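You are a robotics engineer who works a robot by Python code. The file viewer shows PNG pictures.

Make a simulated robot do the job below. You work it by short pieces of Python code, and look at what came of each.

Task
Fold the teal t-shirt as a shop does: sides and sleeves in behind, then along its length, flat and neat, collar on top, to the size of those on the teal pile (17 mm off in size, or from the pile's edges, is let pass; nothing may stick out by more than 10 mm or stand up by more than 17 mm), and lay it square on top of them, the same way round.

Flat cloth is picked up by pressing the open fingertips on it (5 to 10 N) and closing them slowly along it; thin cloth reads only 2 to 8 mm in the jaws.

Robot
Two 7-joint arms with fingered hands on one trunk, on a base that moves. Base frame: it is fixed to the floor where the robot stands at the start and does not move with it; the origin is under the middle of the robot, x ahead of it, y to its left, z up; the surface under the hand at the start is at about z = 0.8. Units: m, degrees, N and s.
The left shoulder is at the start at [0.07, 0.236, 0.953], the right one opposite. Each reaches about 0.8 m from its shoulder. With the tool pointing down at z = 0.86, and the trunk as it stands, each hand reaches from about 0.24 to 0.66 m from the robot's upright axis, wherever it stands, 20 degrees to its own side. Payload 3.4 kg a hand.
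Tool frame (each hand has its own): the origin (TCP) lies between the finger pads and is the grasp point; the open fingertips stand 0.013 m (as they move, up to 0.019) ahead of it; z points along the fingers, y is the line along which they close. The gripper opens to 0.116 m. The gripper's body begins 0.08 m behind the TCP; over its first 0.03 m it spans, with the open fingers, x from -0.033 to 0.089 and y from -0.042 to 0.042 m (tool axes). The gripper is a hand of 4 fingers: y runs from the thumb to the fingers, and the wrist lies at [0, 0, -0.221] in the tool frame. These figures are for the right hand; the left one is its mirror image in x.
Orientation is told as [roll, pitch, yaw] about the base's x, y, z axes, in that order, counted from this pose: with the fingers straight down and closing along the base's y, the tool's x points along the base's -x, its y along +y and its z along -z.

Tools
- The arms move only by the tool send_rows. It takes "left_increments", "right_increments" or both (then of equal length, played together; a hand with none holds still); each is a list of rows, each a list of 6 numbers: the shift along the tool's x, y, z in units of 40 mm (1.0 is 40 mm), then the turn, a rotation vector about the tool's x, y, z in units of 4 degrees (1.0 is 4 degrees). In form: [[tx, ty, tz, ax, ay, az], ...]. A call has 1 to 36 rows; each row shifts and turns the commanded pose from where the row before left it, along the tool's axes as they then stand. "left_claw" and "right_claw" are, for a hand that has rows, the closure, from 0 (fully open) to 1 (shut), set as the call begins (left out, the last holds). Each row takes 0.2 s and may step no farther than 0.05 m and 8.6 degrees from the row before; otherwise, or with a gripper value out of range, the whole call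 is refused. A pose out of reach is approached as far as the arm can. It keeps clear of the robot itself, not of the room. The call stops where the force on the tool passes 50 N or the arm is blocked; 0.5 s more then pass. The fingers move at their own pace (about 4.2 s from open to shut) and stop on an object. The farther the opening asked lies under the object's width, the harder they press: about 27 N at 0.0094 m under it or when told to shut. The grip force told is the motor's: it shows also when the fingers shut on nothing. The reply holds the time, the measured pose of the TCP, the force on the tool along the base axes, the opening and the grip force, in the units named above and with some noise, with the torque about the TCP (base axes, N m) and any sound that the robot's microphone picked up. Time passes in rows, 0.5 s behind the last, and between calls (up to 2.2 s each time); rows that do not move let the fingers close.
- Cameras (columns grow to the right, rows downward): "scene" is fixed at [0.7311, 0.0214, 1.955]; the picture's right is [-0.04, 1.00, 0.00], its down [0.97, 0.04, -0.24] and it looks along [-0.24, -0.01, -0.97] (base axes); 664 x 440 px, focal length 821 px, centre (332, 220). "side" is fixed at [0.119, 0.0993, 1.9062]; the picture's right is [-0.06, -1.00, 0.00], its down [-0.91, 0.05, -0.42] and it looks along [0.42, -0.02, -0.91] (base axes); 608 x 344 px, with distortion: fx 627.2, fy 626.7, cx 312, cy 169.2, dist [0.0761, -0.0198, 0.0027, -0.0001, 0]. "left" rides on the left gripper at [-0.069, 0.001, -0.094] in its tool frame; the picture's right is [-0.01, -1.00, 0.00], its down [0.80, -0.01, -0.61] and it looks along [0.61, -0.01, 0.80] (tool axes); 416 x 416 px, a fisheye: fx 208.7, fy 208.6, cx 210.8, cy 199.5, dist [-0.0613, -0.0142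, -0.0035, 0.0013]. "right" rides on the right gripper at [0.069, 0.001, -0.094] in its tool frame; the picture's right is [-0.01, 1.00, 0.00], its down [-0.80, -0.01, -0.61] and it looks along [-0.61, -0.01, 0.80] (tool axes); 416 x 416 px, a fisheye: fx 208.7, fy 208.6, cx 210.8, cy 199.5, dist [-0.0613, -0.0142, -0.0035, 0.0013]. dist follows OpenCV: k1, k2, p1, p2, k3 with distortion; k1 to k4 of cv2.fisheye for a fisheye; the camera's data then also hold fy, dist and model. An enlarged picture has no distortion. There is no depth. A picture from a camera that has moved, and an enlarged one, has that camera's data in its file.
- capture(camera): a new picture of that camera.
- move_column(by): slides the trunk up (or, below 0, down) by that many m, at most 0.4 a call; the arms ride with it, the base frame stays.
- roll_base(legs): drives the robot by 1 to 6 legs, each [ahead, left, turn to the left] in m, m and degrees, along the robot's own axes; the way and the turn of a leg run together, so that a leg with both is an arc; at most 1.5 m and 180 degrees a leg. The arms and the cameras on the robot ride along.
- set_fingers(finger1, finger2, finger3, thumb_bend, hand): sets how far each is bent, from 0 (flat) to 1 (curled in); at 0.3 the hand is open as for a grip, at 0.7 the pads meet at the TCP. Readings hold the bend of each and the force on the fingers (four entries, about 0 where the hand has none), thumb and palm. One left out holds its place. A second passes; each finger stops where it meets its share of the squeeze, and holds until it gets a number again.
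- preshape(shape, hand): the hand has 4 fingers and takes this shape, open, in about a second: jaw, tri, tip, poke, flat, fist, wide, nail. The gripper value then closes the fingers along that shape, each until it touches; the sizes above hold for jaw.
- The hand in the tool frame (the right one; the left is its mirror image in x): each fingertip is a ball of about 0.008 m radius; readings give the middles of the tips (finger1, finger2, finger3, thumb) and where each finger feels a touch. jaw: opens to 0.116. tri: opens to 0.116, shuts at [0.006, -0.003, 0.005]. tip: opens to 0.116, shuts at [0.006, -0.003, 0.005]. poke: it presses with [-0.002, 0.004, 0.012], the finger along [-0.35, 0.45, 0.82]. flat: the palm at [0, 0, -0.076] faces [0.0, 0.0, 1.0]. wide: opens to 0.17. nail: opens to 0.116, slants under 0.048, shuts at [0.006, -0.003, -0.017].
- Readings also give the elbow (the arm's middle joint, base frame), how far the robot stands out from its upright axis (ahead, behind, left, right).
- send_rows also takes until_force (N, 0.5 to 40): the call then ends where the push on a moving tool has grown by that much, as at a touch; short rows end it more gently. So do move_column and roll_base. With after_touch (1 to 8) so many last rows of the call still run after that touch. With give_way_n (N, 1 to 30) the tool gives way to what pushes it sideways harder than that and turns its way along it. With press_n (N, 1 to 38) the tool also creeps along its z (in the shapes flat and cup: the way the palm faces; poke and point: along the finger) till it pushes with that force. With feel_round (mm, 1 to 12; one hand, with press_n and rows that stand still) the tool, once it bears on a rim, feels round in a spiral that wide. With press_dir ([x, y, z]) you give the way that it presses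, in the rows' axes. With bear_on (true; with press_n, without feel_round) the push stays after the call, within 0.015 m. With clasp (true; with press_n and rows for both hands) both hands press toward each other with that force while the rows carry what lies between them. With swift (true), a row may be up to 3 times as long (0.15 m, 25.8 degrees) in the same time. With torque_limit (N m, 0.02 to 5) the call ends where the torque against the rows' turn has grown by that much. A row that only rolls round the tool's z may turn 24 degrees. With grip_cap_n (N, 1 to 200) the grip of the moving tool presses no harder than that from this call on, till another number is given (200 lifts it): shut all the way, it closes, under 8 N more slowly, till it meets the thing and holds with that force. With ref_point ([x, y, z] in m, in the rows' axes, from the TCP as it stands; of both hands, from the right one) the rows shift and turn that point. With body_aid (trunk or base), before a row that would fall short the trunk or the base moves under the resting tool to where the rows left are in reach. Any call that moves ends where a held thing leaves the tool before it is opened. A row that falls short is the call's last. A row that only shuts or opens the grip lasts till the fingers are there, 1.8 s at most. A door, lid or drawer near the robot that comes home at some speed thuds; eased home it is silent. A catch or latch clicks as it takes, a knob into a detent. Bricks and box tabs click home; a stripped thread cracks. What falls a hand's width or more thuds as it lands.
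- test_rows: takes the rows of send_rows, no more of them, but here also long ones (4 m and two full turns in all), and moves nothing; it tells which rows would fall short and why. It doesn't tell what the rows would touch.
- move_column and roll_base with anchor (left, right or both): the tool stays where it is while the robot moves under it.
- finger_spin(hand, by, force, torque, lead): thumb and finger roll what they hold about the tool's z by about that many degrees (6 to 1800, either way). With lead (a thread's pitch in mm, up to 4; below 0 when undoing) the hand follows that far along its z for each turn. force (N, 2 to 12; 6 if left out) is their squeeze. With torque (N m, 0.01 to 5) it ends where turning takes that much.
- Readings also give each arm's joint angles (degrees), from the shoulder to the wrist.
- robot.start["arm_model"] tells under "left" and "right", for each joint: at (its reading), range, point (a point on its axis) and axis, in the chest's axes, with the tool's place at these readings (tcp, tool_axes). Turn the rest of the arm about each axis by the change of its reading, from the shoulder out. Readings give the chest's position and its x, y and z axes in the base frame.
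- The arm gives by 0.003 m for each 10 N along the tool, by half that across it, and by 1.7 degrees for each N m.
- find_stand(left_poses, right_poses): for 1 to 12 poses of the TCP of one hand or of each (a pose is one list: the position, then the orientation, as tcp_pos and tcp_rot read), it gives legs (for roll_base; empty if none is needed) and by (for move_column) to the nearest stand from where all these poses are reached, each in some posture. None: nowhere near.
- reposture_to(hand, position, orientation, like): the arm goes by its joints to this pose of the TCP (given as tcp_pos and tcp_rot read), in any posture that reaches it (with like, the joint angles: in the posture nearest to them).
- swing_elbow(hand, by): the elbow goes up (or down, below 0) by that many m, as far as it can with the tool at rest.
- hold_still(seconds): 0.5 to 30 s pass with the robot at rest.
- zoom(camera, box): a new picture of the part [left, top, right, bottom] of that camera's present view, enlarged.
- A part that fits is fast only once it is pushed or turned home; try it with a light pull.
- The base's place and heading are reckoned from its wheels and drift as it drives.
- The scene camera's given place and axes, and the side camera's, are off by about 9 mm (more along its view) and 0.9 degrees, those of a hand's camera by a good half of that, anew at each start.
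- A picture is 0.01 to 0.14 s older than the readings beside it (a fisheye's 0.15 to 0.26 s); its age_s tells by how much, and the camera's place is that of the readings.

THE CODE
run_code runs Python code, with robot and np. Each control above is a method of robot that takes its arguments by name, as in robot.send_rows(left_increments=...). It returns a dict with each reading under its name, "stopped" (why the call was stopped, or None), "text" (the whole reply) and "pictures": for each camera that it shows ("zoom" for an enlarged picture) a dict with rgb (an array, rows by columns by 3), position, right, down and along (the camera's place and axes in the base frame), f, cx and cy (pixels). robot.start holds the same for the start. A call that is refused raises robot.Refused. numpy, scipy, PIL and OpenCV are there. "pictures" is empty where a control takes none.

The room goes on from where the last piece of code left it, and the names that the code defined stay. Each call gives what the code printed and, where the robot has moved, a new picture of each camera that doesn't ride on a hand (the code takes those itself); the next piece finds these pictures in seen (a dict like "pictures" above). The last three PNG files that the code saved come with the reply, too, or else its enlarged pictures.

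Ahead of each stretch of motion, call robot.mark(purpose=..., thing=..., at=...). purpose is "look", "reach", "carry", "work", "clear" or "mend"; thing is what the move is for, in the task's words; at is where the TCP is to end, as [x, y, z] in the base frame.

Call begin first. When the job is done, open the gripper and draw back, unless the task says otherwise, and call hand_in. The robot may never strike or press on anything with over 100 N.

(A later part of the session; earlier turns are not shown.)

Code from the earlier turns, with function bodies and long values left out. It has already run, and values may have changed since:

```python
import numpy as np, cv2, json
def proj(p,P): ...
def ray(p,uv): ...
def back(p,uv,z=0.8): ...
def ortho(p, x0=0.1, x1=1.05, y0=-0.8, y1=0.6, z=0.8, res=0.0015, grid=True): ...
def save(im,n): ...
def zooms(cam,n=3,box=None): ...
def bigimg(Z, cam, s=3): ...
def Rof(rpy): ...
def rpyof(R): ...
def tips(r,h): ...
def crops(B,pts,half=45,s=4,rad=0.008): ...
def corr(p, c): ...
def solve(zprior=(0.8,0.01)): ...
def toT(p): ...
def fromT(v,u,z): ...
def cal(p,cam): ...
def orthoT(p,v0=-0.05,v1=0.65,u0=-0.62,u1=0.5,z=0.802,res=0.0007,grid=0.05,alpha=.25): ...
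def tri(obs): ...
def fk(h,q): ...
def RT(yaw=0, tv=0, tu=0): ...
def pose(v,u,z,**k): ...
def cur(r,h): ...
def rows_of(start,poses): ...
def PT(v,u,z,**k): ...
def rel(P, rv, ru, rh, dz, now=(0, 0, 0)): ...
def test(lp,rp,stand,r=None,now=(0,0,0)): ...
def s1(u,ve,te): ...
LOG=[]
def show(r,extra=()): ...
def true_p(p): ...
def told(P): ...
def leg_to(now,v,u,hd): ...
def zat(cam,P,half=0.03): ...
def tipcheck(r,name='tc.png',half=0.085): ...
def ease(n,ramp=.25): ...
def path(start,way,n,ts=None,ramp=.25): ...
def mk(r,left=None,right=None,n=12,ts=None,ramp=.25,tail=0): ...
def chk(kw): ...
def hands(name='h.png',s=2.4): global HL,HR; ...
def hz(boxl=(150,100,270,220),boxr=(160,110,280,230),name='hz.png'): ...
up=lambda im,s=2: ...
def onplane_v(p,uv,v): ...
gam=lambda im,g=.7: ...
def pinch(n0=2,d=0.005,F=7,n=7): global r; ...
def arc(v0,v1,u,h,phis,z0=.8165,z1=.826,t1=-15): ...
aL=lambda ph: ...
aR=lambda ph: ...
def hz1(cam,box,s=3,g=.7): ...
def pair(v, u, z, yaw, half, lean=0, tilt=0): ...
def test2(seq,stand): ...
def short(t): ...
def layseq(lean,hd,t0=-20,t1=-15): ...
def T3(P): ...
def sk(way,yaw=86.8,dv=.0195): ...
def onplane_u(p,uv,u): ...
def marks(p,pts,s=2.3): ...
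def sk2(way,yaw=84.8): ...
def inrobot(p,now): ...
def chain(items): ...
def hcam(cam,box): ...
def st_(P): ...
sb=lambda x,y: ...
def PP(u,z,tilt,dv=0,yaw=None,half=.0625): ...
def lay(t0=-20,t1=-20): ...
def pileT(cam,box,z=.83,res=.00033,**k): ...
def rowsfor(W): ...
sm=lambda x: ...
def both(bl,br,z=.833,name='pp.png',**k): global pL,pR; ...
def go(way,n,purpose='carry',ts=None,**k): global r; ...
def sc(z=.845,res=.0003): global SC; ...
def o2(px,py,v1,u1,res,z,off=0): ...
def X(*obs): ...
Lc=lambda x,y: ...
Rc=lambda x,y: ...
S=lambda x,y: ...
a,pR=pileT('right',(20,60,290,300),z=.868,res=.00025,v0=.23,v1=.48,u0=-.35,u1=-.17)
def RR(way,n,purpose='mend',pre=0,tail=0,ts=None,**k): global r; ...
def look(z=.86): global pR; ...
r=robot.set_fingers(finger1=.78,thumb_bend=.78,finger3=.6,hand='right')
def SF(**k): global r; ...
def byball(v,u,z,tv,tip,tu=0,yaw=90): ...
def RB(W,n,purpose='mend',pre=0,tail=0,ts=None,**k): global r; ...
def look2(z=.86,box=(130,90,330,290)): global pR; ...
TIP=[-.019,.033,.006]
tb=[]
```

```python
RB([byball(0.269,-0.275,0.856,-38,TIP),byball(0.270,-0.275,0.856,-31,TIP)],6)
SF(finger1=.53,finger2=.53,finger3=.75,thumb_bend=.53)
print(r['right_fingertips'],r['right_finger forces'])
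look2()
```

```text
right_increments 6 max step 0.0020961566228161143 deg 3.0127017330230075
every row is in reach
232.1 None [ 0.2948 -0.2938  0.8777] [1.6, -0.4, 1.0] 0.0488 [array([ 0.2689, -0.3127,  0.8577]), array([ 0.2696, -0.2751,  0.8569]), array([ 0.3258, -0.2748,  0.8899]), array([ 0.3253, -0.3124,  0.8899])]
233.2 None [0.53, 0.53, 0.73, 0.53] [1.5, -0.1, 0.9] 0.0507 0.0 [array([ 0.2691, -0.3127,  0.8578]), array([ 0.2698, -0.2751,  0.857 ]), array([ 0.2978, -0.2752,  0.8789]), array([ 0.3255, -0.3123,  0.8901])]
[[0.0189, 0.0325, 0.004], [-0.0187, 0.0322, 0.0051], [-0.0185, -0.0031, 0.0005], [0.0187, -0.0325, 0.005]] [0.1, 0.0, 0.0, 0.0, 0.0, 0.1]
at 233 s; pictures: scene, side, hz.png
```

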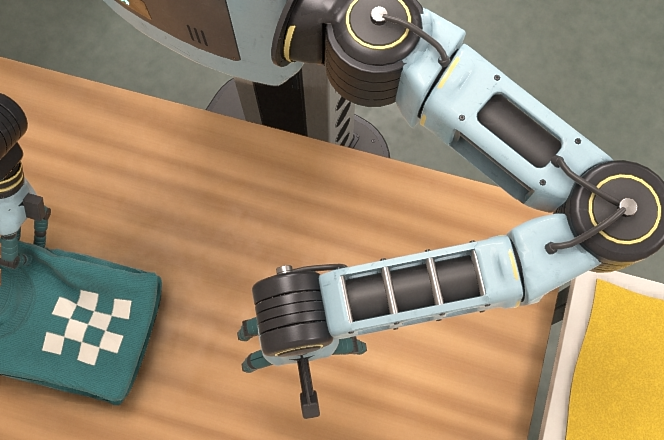

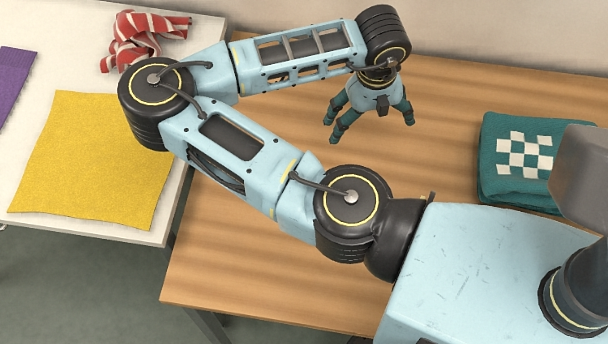

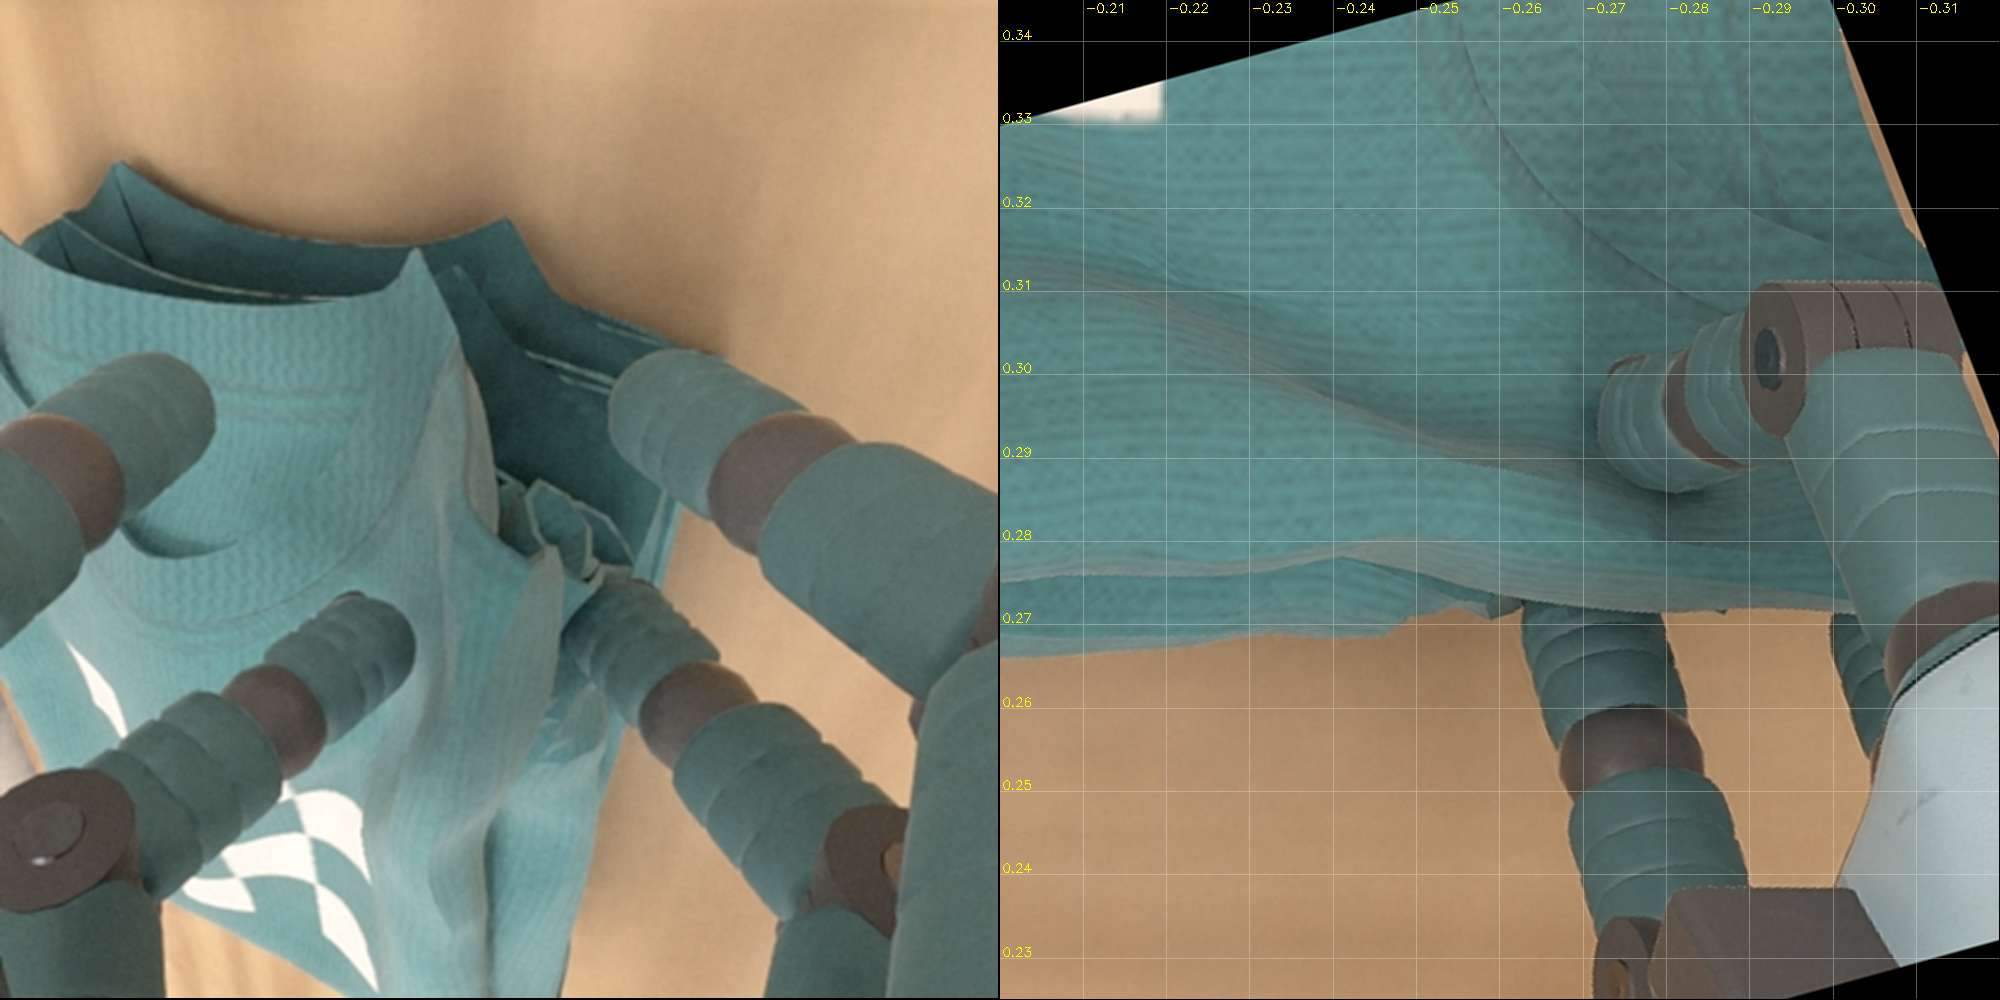

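```python
RB([byball(0.261,-0.275,0.856,-27,TIP),byball(0.252,-0.275,0.8555,-24,TIP)],6)
print(r['right_fingertips'],r['right_finger forces'])
look2()
```

```text
right_increments 6 max step 0.003240977195183218 deg 1.617568070966061
every row is in reach
234.8 None [ 0.2804 -0.2947  0.8747] [2.3, -1.1, 0.3] 0.0507 [array([ 0.2525, -0.3137,  0.8577]), array([ 0.2531, -0.2761,  0.8567]), array([ 0.2804, -0.2761,  0.8756]), array([ 0.3121, -0.3133,  0.8836])]
[[0.0189, 0.0325, 0.004], [-0.0187, 0.0322, 0.0051], [-0.0186, -0.0004, -0.0008], [0.0187, -0.0325, 0.005]] [0.0, 0.0, 0.0, 0.0, 0.1, 0.1]
at 235 s; pictures: scene, side, hz.png
```

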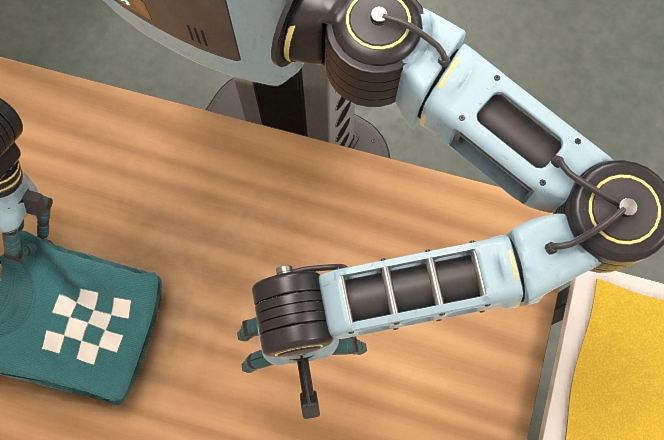

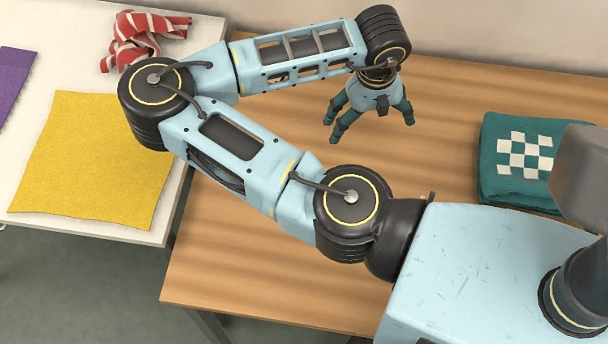

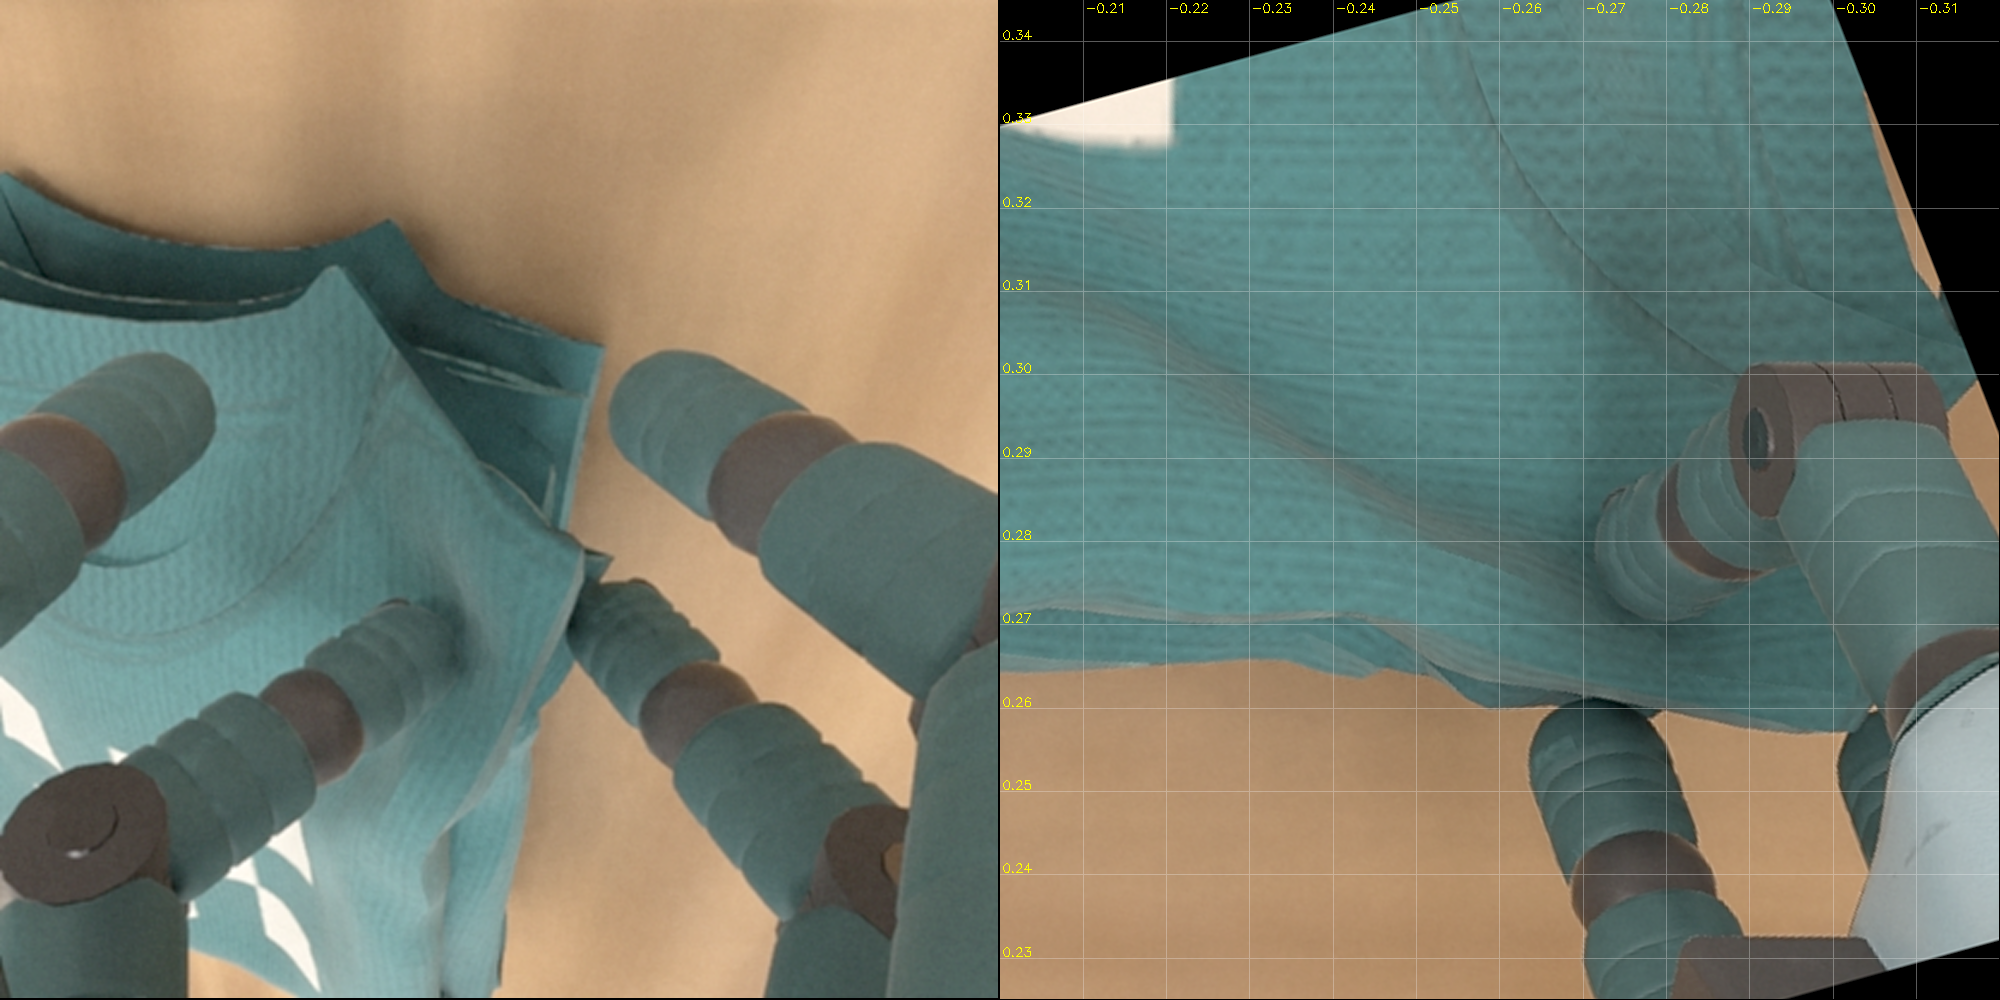

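```python
RB([byball(0.253,-0.275,0.8555,-36,TIP),byball(0.242,-0.275,0.856,-45,TIP)],8,right_claw=.57)
print(r['right_fingertips'],r['right_finger forces'])
look2()
```

```text
right_increments 8 max step 0.0036866802791870475 deg 5.659378191149204
every row is in reach
236.8 None [ 0.261  -0.2938  0.8834] [3.3, -0.4, 1.3] 0.0488 [array([ 0.2407, -0.3126,  0.8576]), array([ 0.2417, -0.275 ,  0.8572]), array([ 0.2873, -0.2745,  0.9034]), array([ 0.2876, -0.3125,  0.9026])]
[[0.0189, 0.0325, 0.004], [-0.0187, 0.0322, 0.0051], [-0.0193, -0.0327, 0.0043], [0.0187, -0.0325, 0.005]] [0.1, 0.0, 0.1, 0.1, 0.0, 0.0]
at 237 s; pictures: scene, side, hz.png
```

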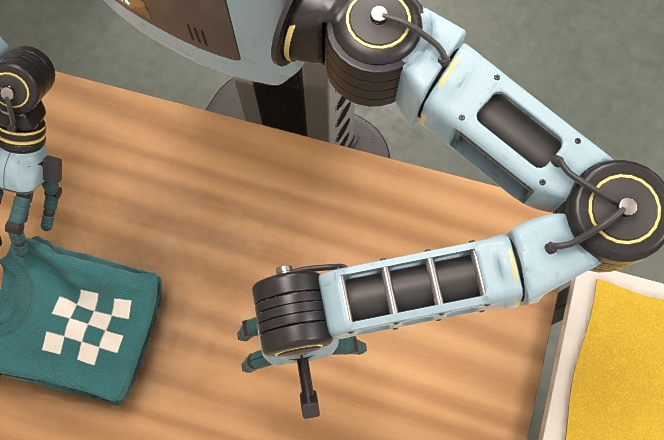

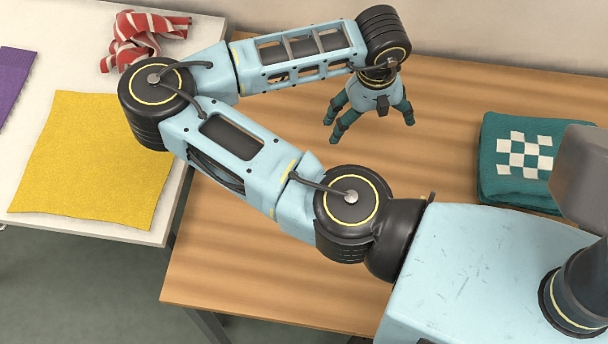

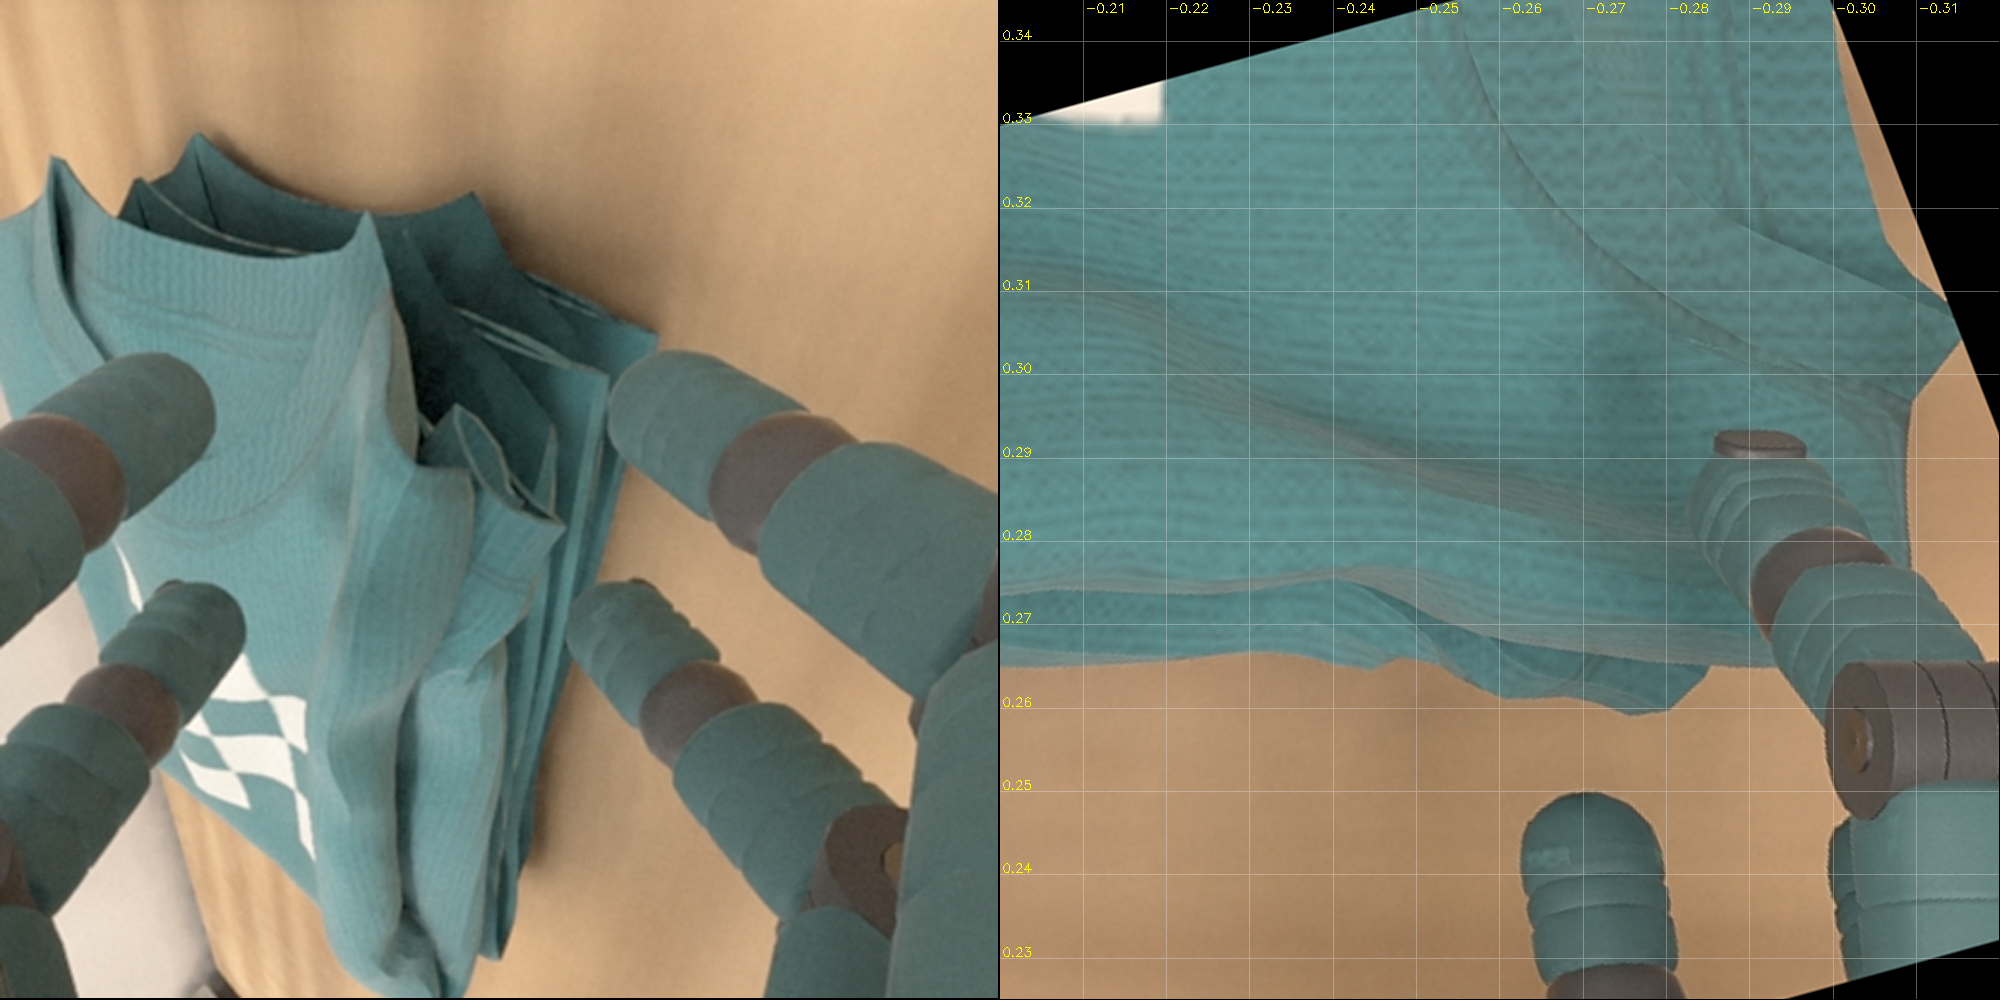

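```python
print(T3(pR['position']), T3(SC['position']), pR['rgb'].shape)
pR2=hcam('right',(180,140,270,230)); a=up(gam(pR2['rgb'],.7),2.4); print(a.shape)
s=cal(robot.zoom(camera='scene',box=[0,215,70,285])['pictures']['zoom'],'scene'); print(s['rgb'].shape)
b=up(gam(s['rgb'],.7),1000/s['rgb'].shape[0])
o=np.zeros((1000,2000,3),np.uint8); o[:a.shape[0],:a.shape[1]]=a[:1000,:1000]; o[:b.shape[0],1000:1000+min(1000,b.shape[1])]=b[:1000,:1000]; save(o,'hz.png')
```

```text
[ 0.2029 -0.3567  0.9465] [0.4024 0.1859 1.9615] (416, 416, 3)
(998, 998, 3)
(440, 664, 3)
at 237 s; pictures: hz.png
```

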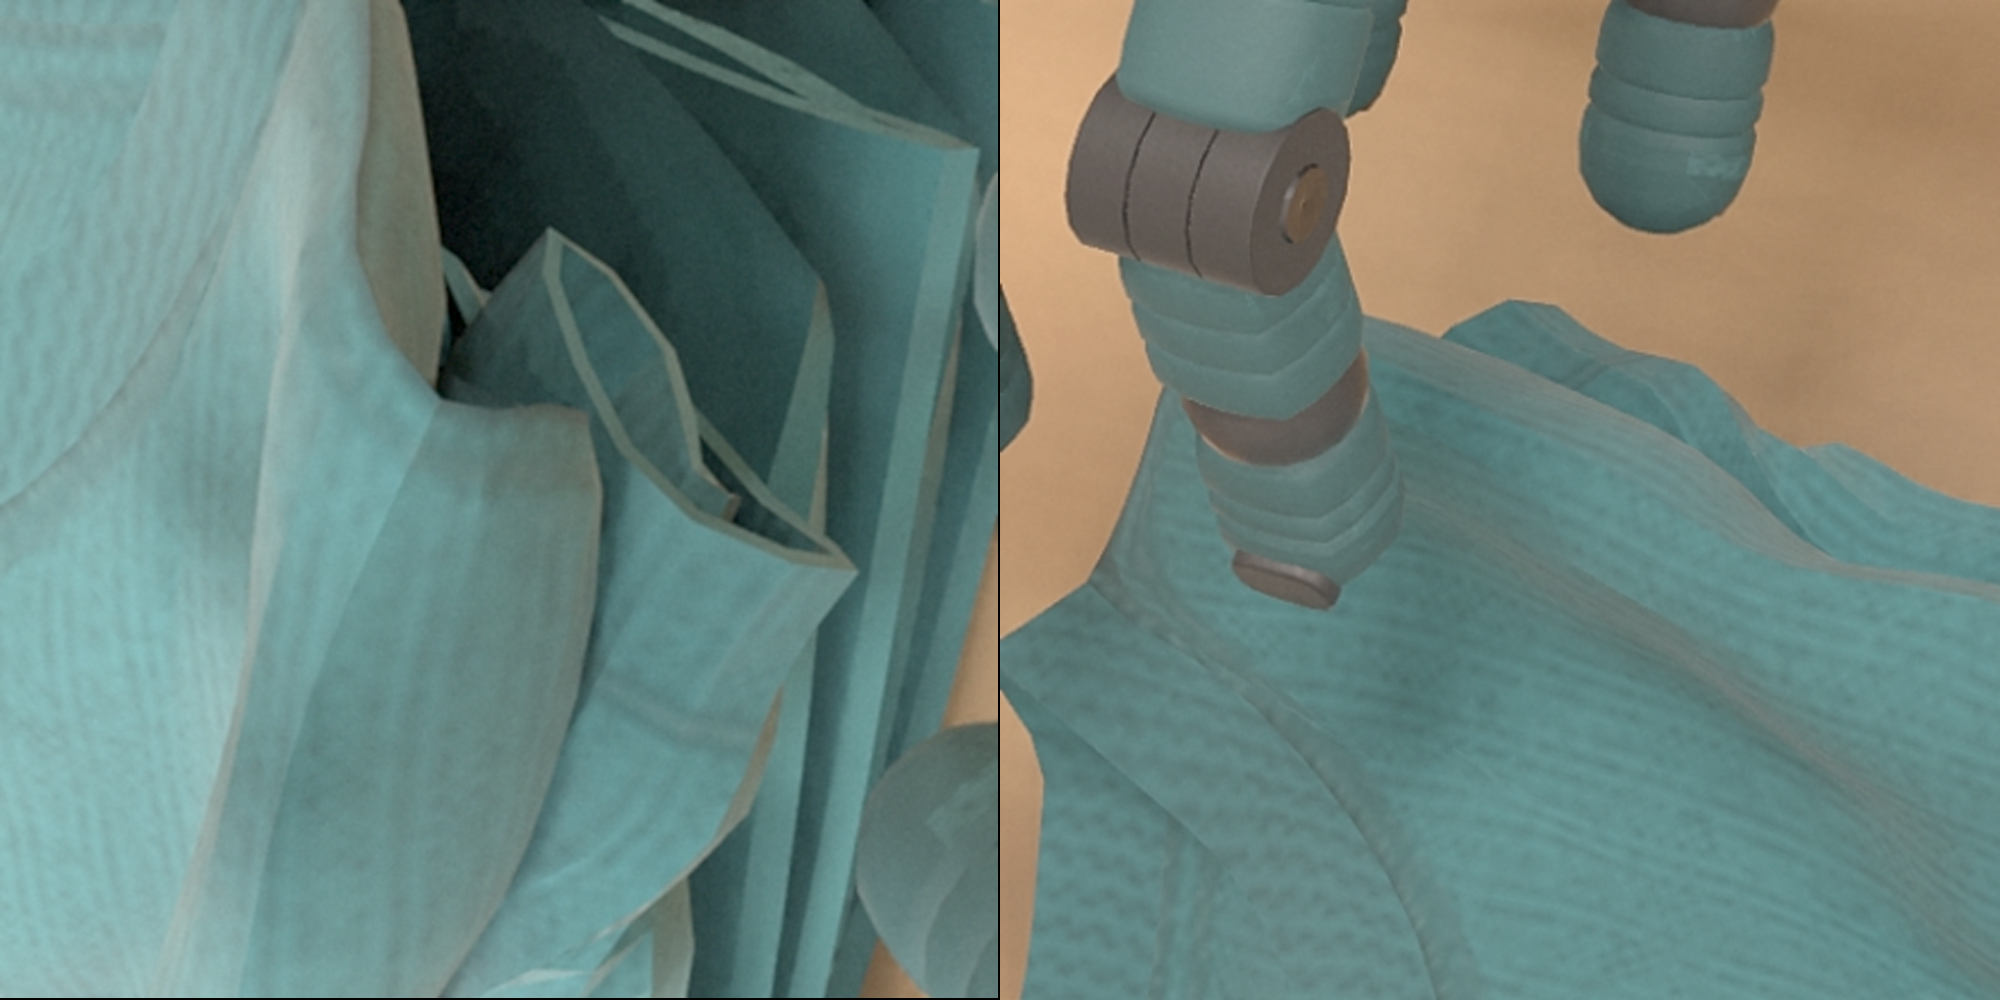

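```python
cS=SC['position']
def app(P,z=.86):
    d=P-cS; return T3(cS+d*(z-cS[2])/d[2])[:2]
for nm,px in dict(corner=(585,412),bend=(438,398),crest0=(355,240),crest1=(275,420),crest2=(255,640),crest3=(200,860),mid=(330,600),sil1=(600,490),sil2=(580,690),sil3=(505,900),hemapex=(857,572),hemin=(548,230)).items():
    print(nm,end=': ')
    for z in (.85,.86,.865,.87,.875,.88,.885):
        P=back(pR2,np.array([px])/2.4,z)[0]; print(z,np.round(app(P),3),end=' | ')
    print()
```

```text
corner: 0.85 [ 0.28 -0.28] | 0.86 [ 0.272 -0.292] | 0.865 [ 0.267 -0.298] | 0.87 [ 0.262 -0.304] | 0.875 [ 0.258 -0.31 ] | 0.88 [ 0.253 -0.316] | 0.885 [ 0.248 -0.322] | 
bend: 0.85 [ 0.293 -0.276] | 0.86 [ 0.283 -0.288] | 0.865 [ 0.278 -0.294] | 0.87 [ 0.273 -0.3  ] | 0.875 [ 0.267 -0.306] | 0.88 [ 0.262 -0.313] | 0.885 [ 0.257 -0.319] | 
crest0: 0.85 [ 0.301 -0.285] | 0.86 [ 0.29  -0.296] | 0.865 [ 0.285 -0.302] | 0.87 [ 0.279 -0.308] | 0.875 [ 0.273 -0.313] | 0.88 [ 0.268 -0.319] | 0.885 [ 0.262 -0.325] | 
crest1: 0.85 [ 0.31  -0.267] | 0.86 [ 0.298 -0.28 ] | 0.865 [ 0.292 -0.286] | 0.87 [ 0.286 -0.293] | 0.875 [ 0.28 -0.3 ] | 0.88 [ 0.274 -0.307] | 0.885 [ 0.268 -0.313] | 
crest2: 0.85 [ 0.314 -0.244] | 0.86 [ 0.301 -0.26 ] | 0.865 [ 0.295 -0.267] | 0.87 [ 0.289 -0.275] | 0.875 [ 0.283 -0.283] | 0.88 [ 0.276 -0.291] | 0.885 [ 0.27  -0.299] | 
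crest3: 0.85 [ 0.323 -0.214] | 0.86 [ 0.31  -0.232] | 0.865 [ 0.303 -0.241] | 0.87 [ 0.296 -0.25 ] | 0.875 [ 0.29 -0.26] | 0.88 [ 0.283 -0.269] | 0.885 [ 0.276 -0.279] | 
mid: 0.85 [ 0.304 -0.253] | 0.86 [ 0.293 -0.267] | 0.865 [ 0.287 -0.275] | 0.87 [ 0.282 -0.282] | 0.875 [ 0.276 -0.289] | 0.88 [ 0.27  -0.297] | 0.885 [ 0.264 -0.304] | 
sil1: 0.85 [ 0.279 -0.275] | 0.86 [ 0.27  -0.287] | 0.865 [ 0.266 -0.293] | 0.87 [ 0.261 -0.299] | 0.875 [ 0.256 -0.306] | 0.88 [ 0.252 -0.312] | 0.885 [ 0.247 -0.318] | 
sil2: 0.85 [ 0.279 -0.258] | 0.86 [ 0.27  -0.272] | 0.865 [ 0.266 -0.279] | 0.87 [ 0.261 -0.286] | 0.875 [ 0.257 -0.293] | 0.88 [ 0.252 -0.3  ] | 0.885 [ 0.247 -0.307] | 
sil3: 0.85 [ 0.285 -0.234] | 0.86 [ 0.276 -0.25 ] | 0.865 [ 0.271 -0.258] | 0.87 [ 0.266 -0.266] | 0.875 [ 0.261 -0.275] | 0.88 [ 0.256 -0.283] | 0.885 [ 0.251 -0.292] | 
hemapex: 0.85 [ 0.259 -0.278] | 0.86 [ 0.252 -0.29 ] | 0.865 [ 0.249 -0.296] | 0.87 [ 0.245 -0.302] | 0.875 [ 0.242 -0.308] | 0.88 [ 0.238 -0.314] | 0.885 [ 0.234 -0.32 ] | 
hemin: 0.85 [ 0.284 -0.291] | 0.86 [ 0.275 -0.302] | 0.865 [ 0.27  -0.307] | 0.87 [ 0.265 -0.313] | 0.875 [ 0.26  -0.318] | 0.88 [ 0.256 -0.324] | 0.885 [ 0.251 -0.329] |
at 237 s; pictures: none, as the robot has not moved
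```

```python
save(sc(.86),'z.png')
pR3=hcam('right',(110,90,310,330)); save(up(gam(pR3['rgb'],.7),3),'hz.png')
sd=cal(robot.zoom(camera='side',box=[460,95,600,225])['pictures']['zoom'],'side'); save(up(gam(sd['rgb'],.7),2.5),'sd.png')
```

```text
at 237 s; pictures: z.png, hz.png, sd.png
```

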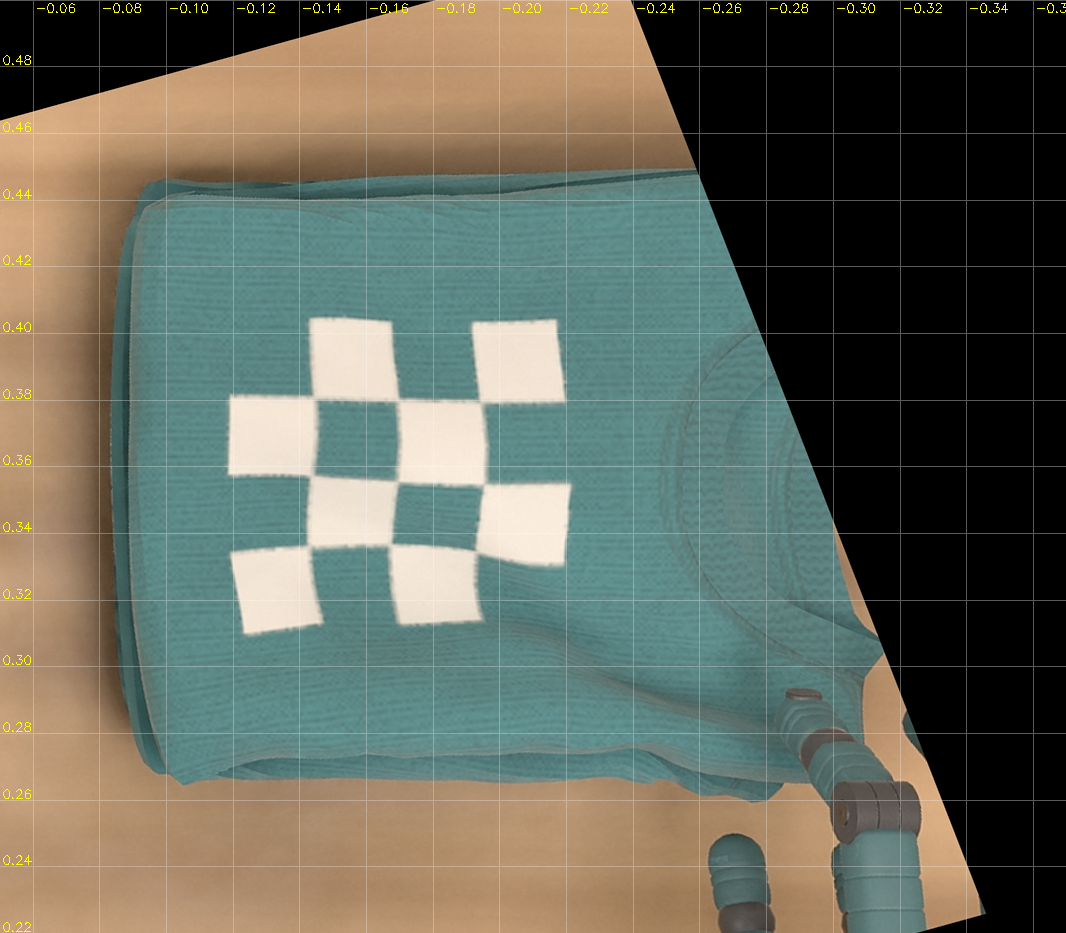

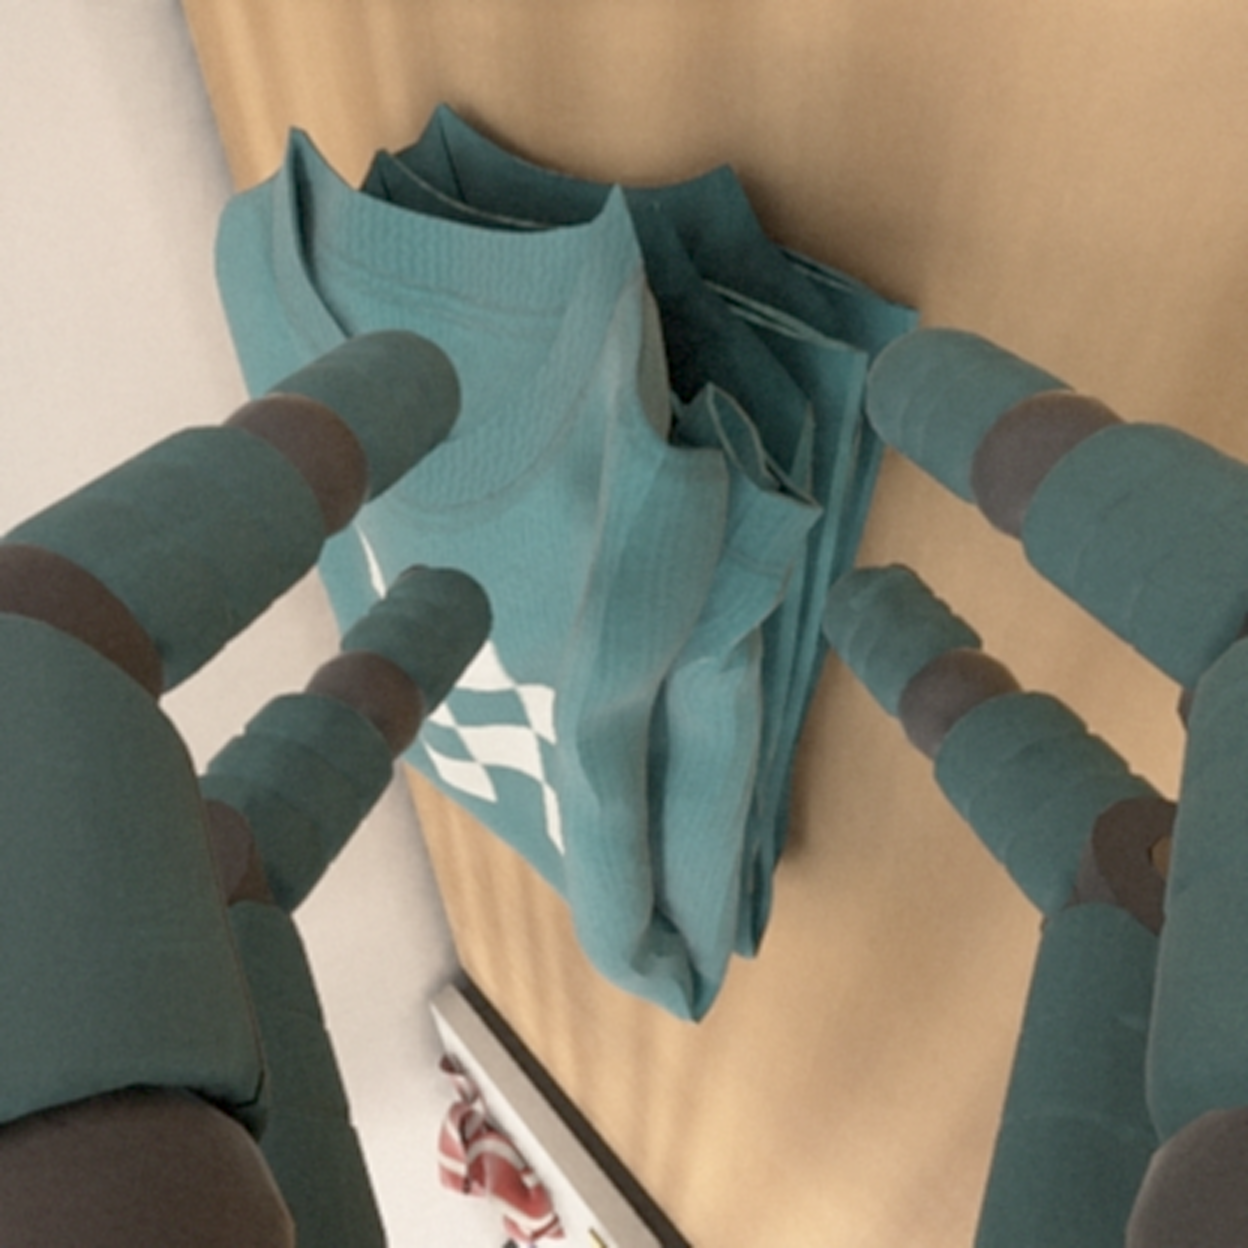

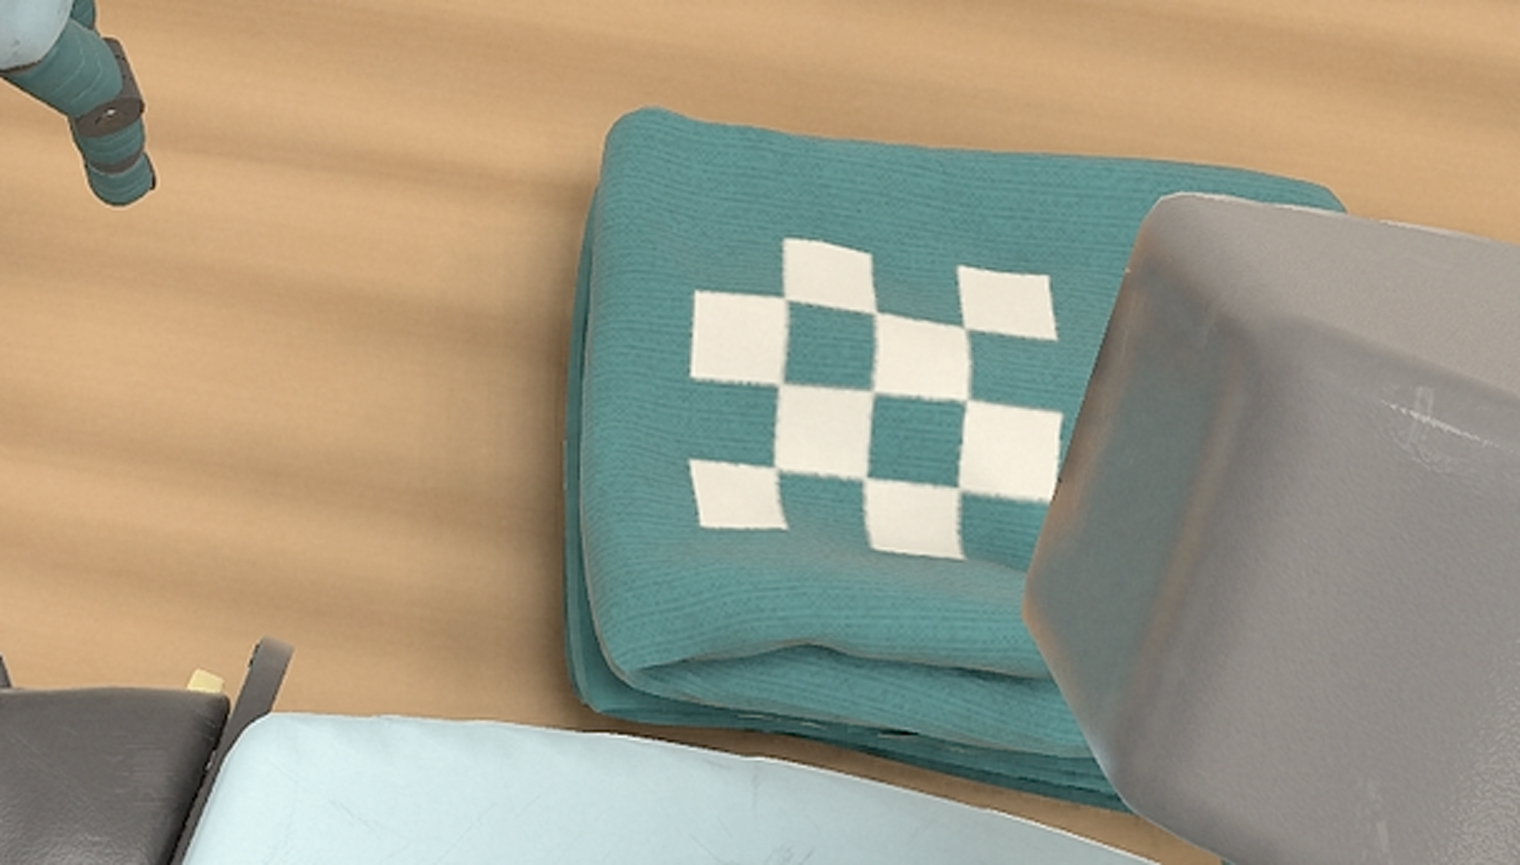

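```python
print(T3(sd['position']),sd['f'],sd['rgb'].shape)
```

```text
[-0.219   0.1231  1.9063] 1674.2 (346, 608, 3)
at 237 s; pictures: none, as the robot has not moved
```

```python
from scipy.ndimage import gaussian_filter as gf
def avgz(cam,box,n,rep=3,s=5):
    acc=None
    for i in range(rep):
        B=bigimg(zooms(cam,n,box),cam,s=s); acc=B['rgb'].astype(np.float32) if acc is None else acc+B['rgb']
    B['rgb']=(acc/rep).astype(np.float32); return cal(B,cam)
def hmap(A,Bc,v0=.25,v1=.46,u0=-.30,u1=-.08,res=.0004,zs=np.arange(.845,.895,.0005),sg=14,s1=1.2,s2=7):
    C=[]
    def ft(p,z):
        g=orthoT(p,v0=v0,v1=v1,u0=u0,u1=u1,z=z,res=res,grid=0).astype(np.float32); g=np.log(g[...,1]+g[...,2]+5)
        g=gf(g,s1)-gf(g,s2); return g/np.sqrt(gf(g*g,6)+1e-6)
    for z in zs:
        a=ft(A,z); b=ft(Bc,z); C.append(gf(a*b,sg))
    C=np.array(C); C=gf(C,(1,0,0)); return zs[C.argmax(0)],C.max(0)
A_=avgz('scene',(0,225,175,415),3); B_=avgz('side',(470,100,580,215),2)
Hm,Cm=hmap(A_,B_)
import matplotlib; 
```

```text
code115:10: RuntimeWarning: invalid value encountered in log
  g=orthoT(p,v0=v0,v1=v1,u0=u0,u1=u1,z=z,res=res,grid=0).astype(np.float32); g=np.log(g[...,1]+g[...,2]+5)
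Traceback (most recent call last):
  File "code115", line 17, in <module>
    import matplotlib;
    ^^^^^^^^^^^^^^^^^
ModuleNotFoundError: No module named 'matplotlib'
at 237 s; pictures: 824_zoom.png, 825_zoom.png, 826_zoom.png
```

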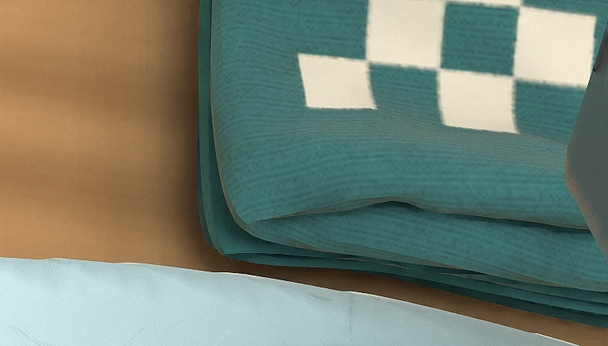

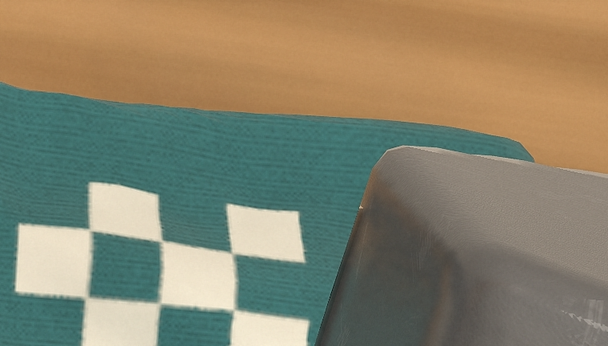

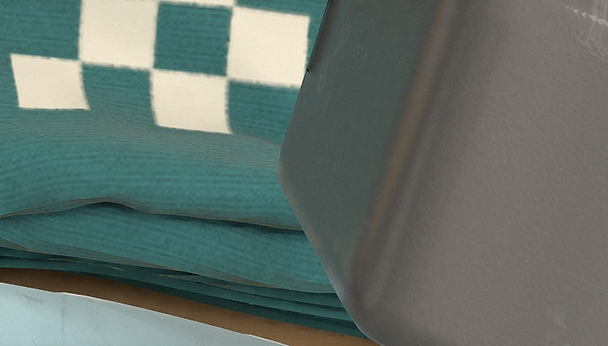

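```python
def showh(Hm,Cm,A,v0=.25,v1=.46,u0=-.30,u1=-.08,res=.0004,thr=.25,name='hm.png'):
    col=cv2.applyColorMap(np.clip((Hm-.85)/.035*255,0,255).astype(np.uint8),cv2.COLORMAP_JET)[...,::-1].copy(); col[Cm<thr]=40
    col=cv2.resize(col,None,fx=2,fy=2,interpolation=cv2.INTER_NEAREST)
    for v in np.arange(v0+.01,v1,.015):
        for u in np.arange(u0+.01,u1,.02):
            i=int((v1-v)/res); j=int((u1-u)/res)
            if Cm[i,j]>thr: cv2.putText(col,'%d'%round((Hm[i,j]-.8)*1000),(2*j-10,2*i+5),0,.5,(0,0,0),2)
    for x in np.arange(.26,v1,.02): cv2.putText(col,'%.2f'%x,(2,int(2*(v1-x)/res)),0,0.45,(255,255,255),1)
    for y in np.arange(u0,u1,.02): cv2.putText(col,'%.2f'%y,(int(2*(u1-y)/res)-15,12),0,0.45,(255,255,255),1)
    save(col,name)
showh(Hm,Cm,A_); print(np.percentile(Cm,[25,50,75,90]))
```

```text
[nan nan nan nan]
at 237 s; pictures: hm.png
```

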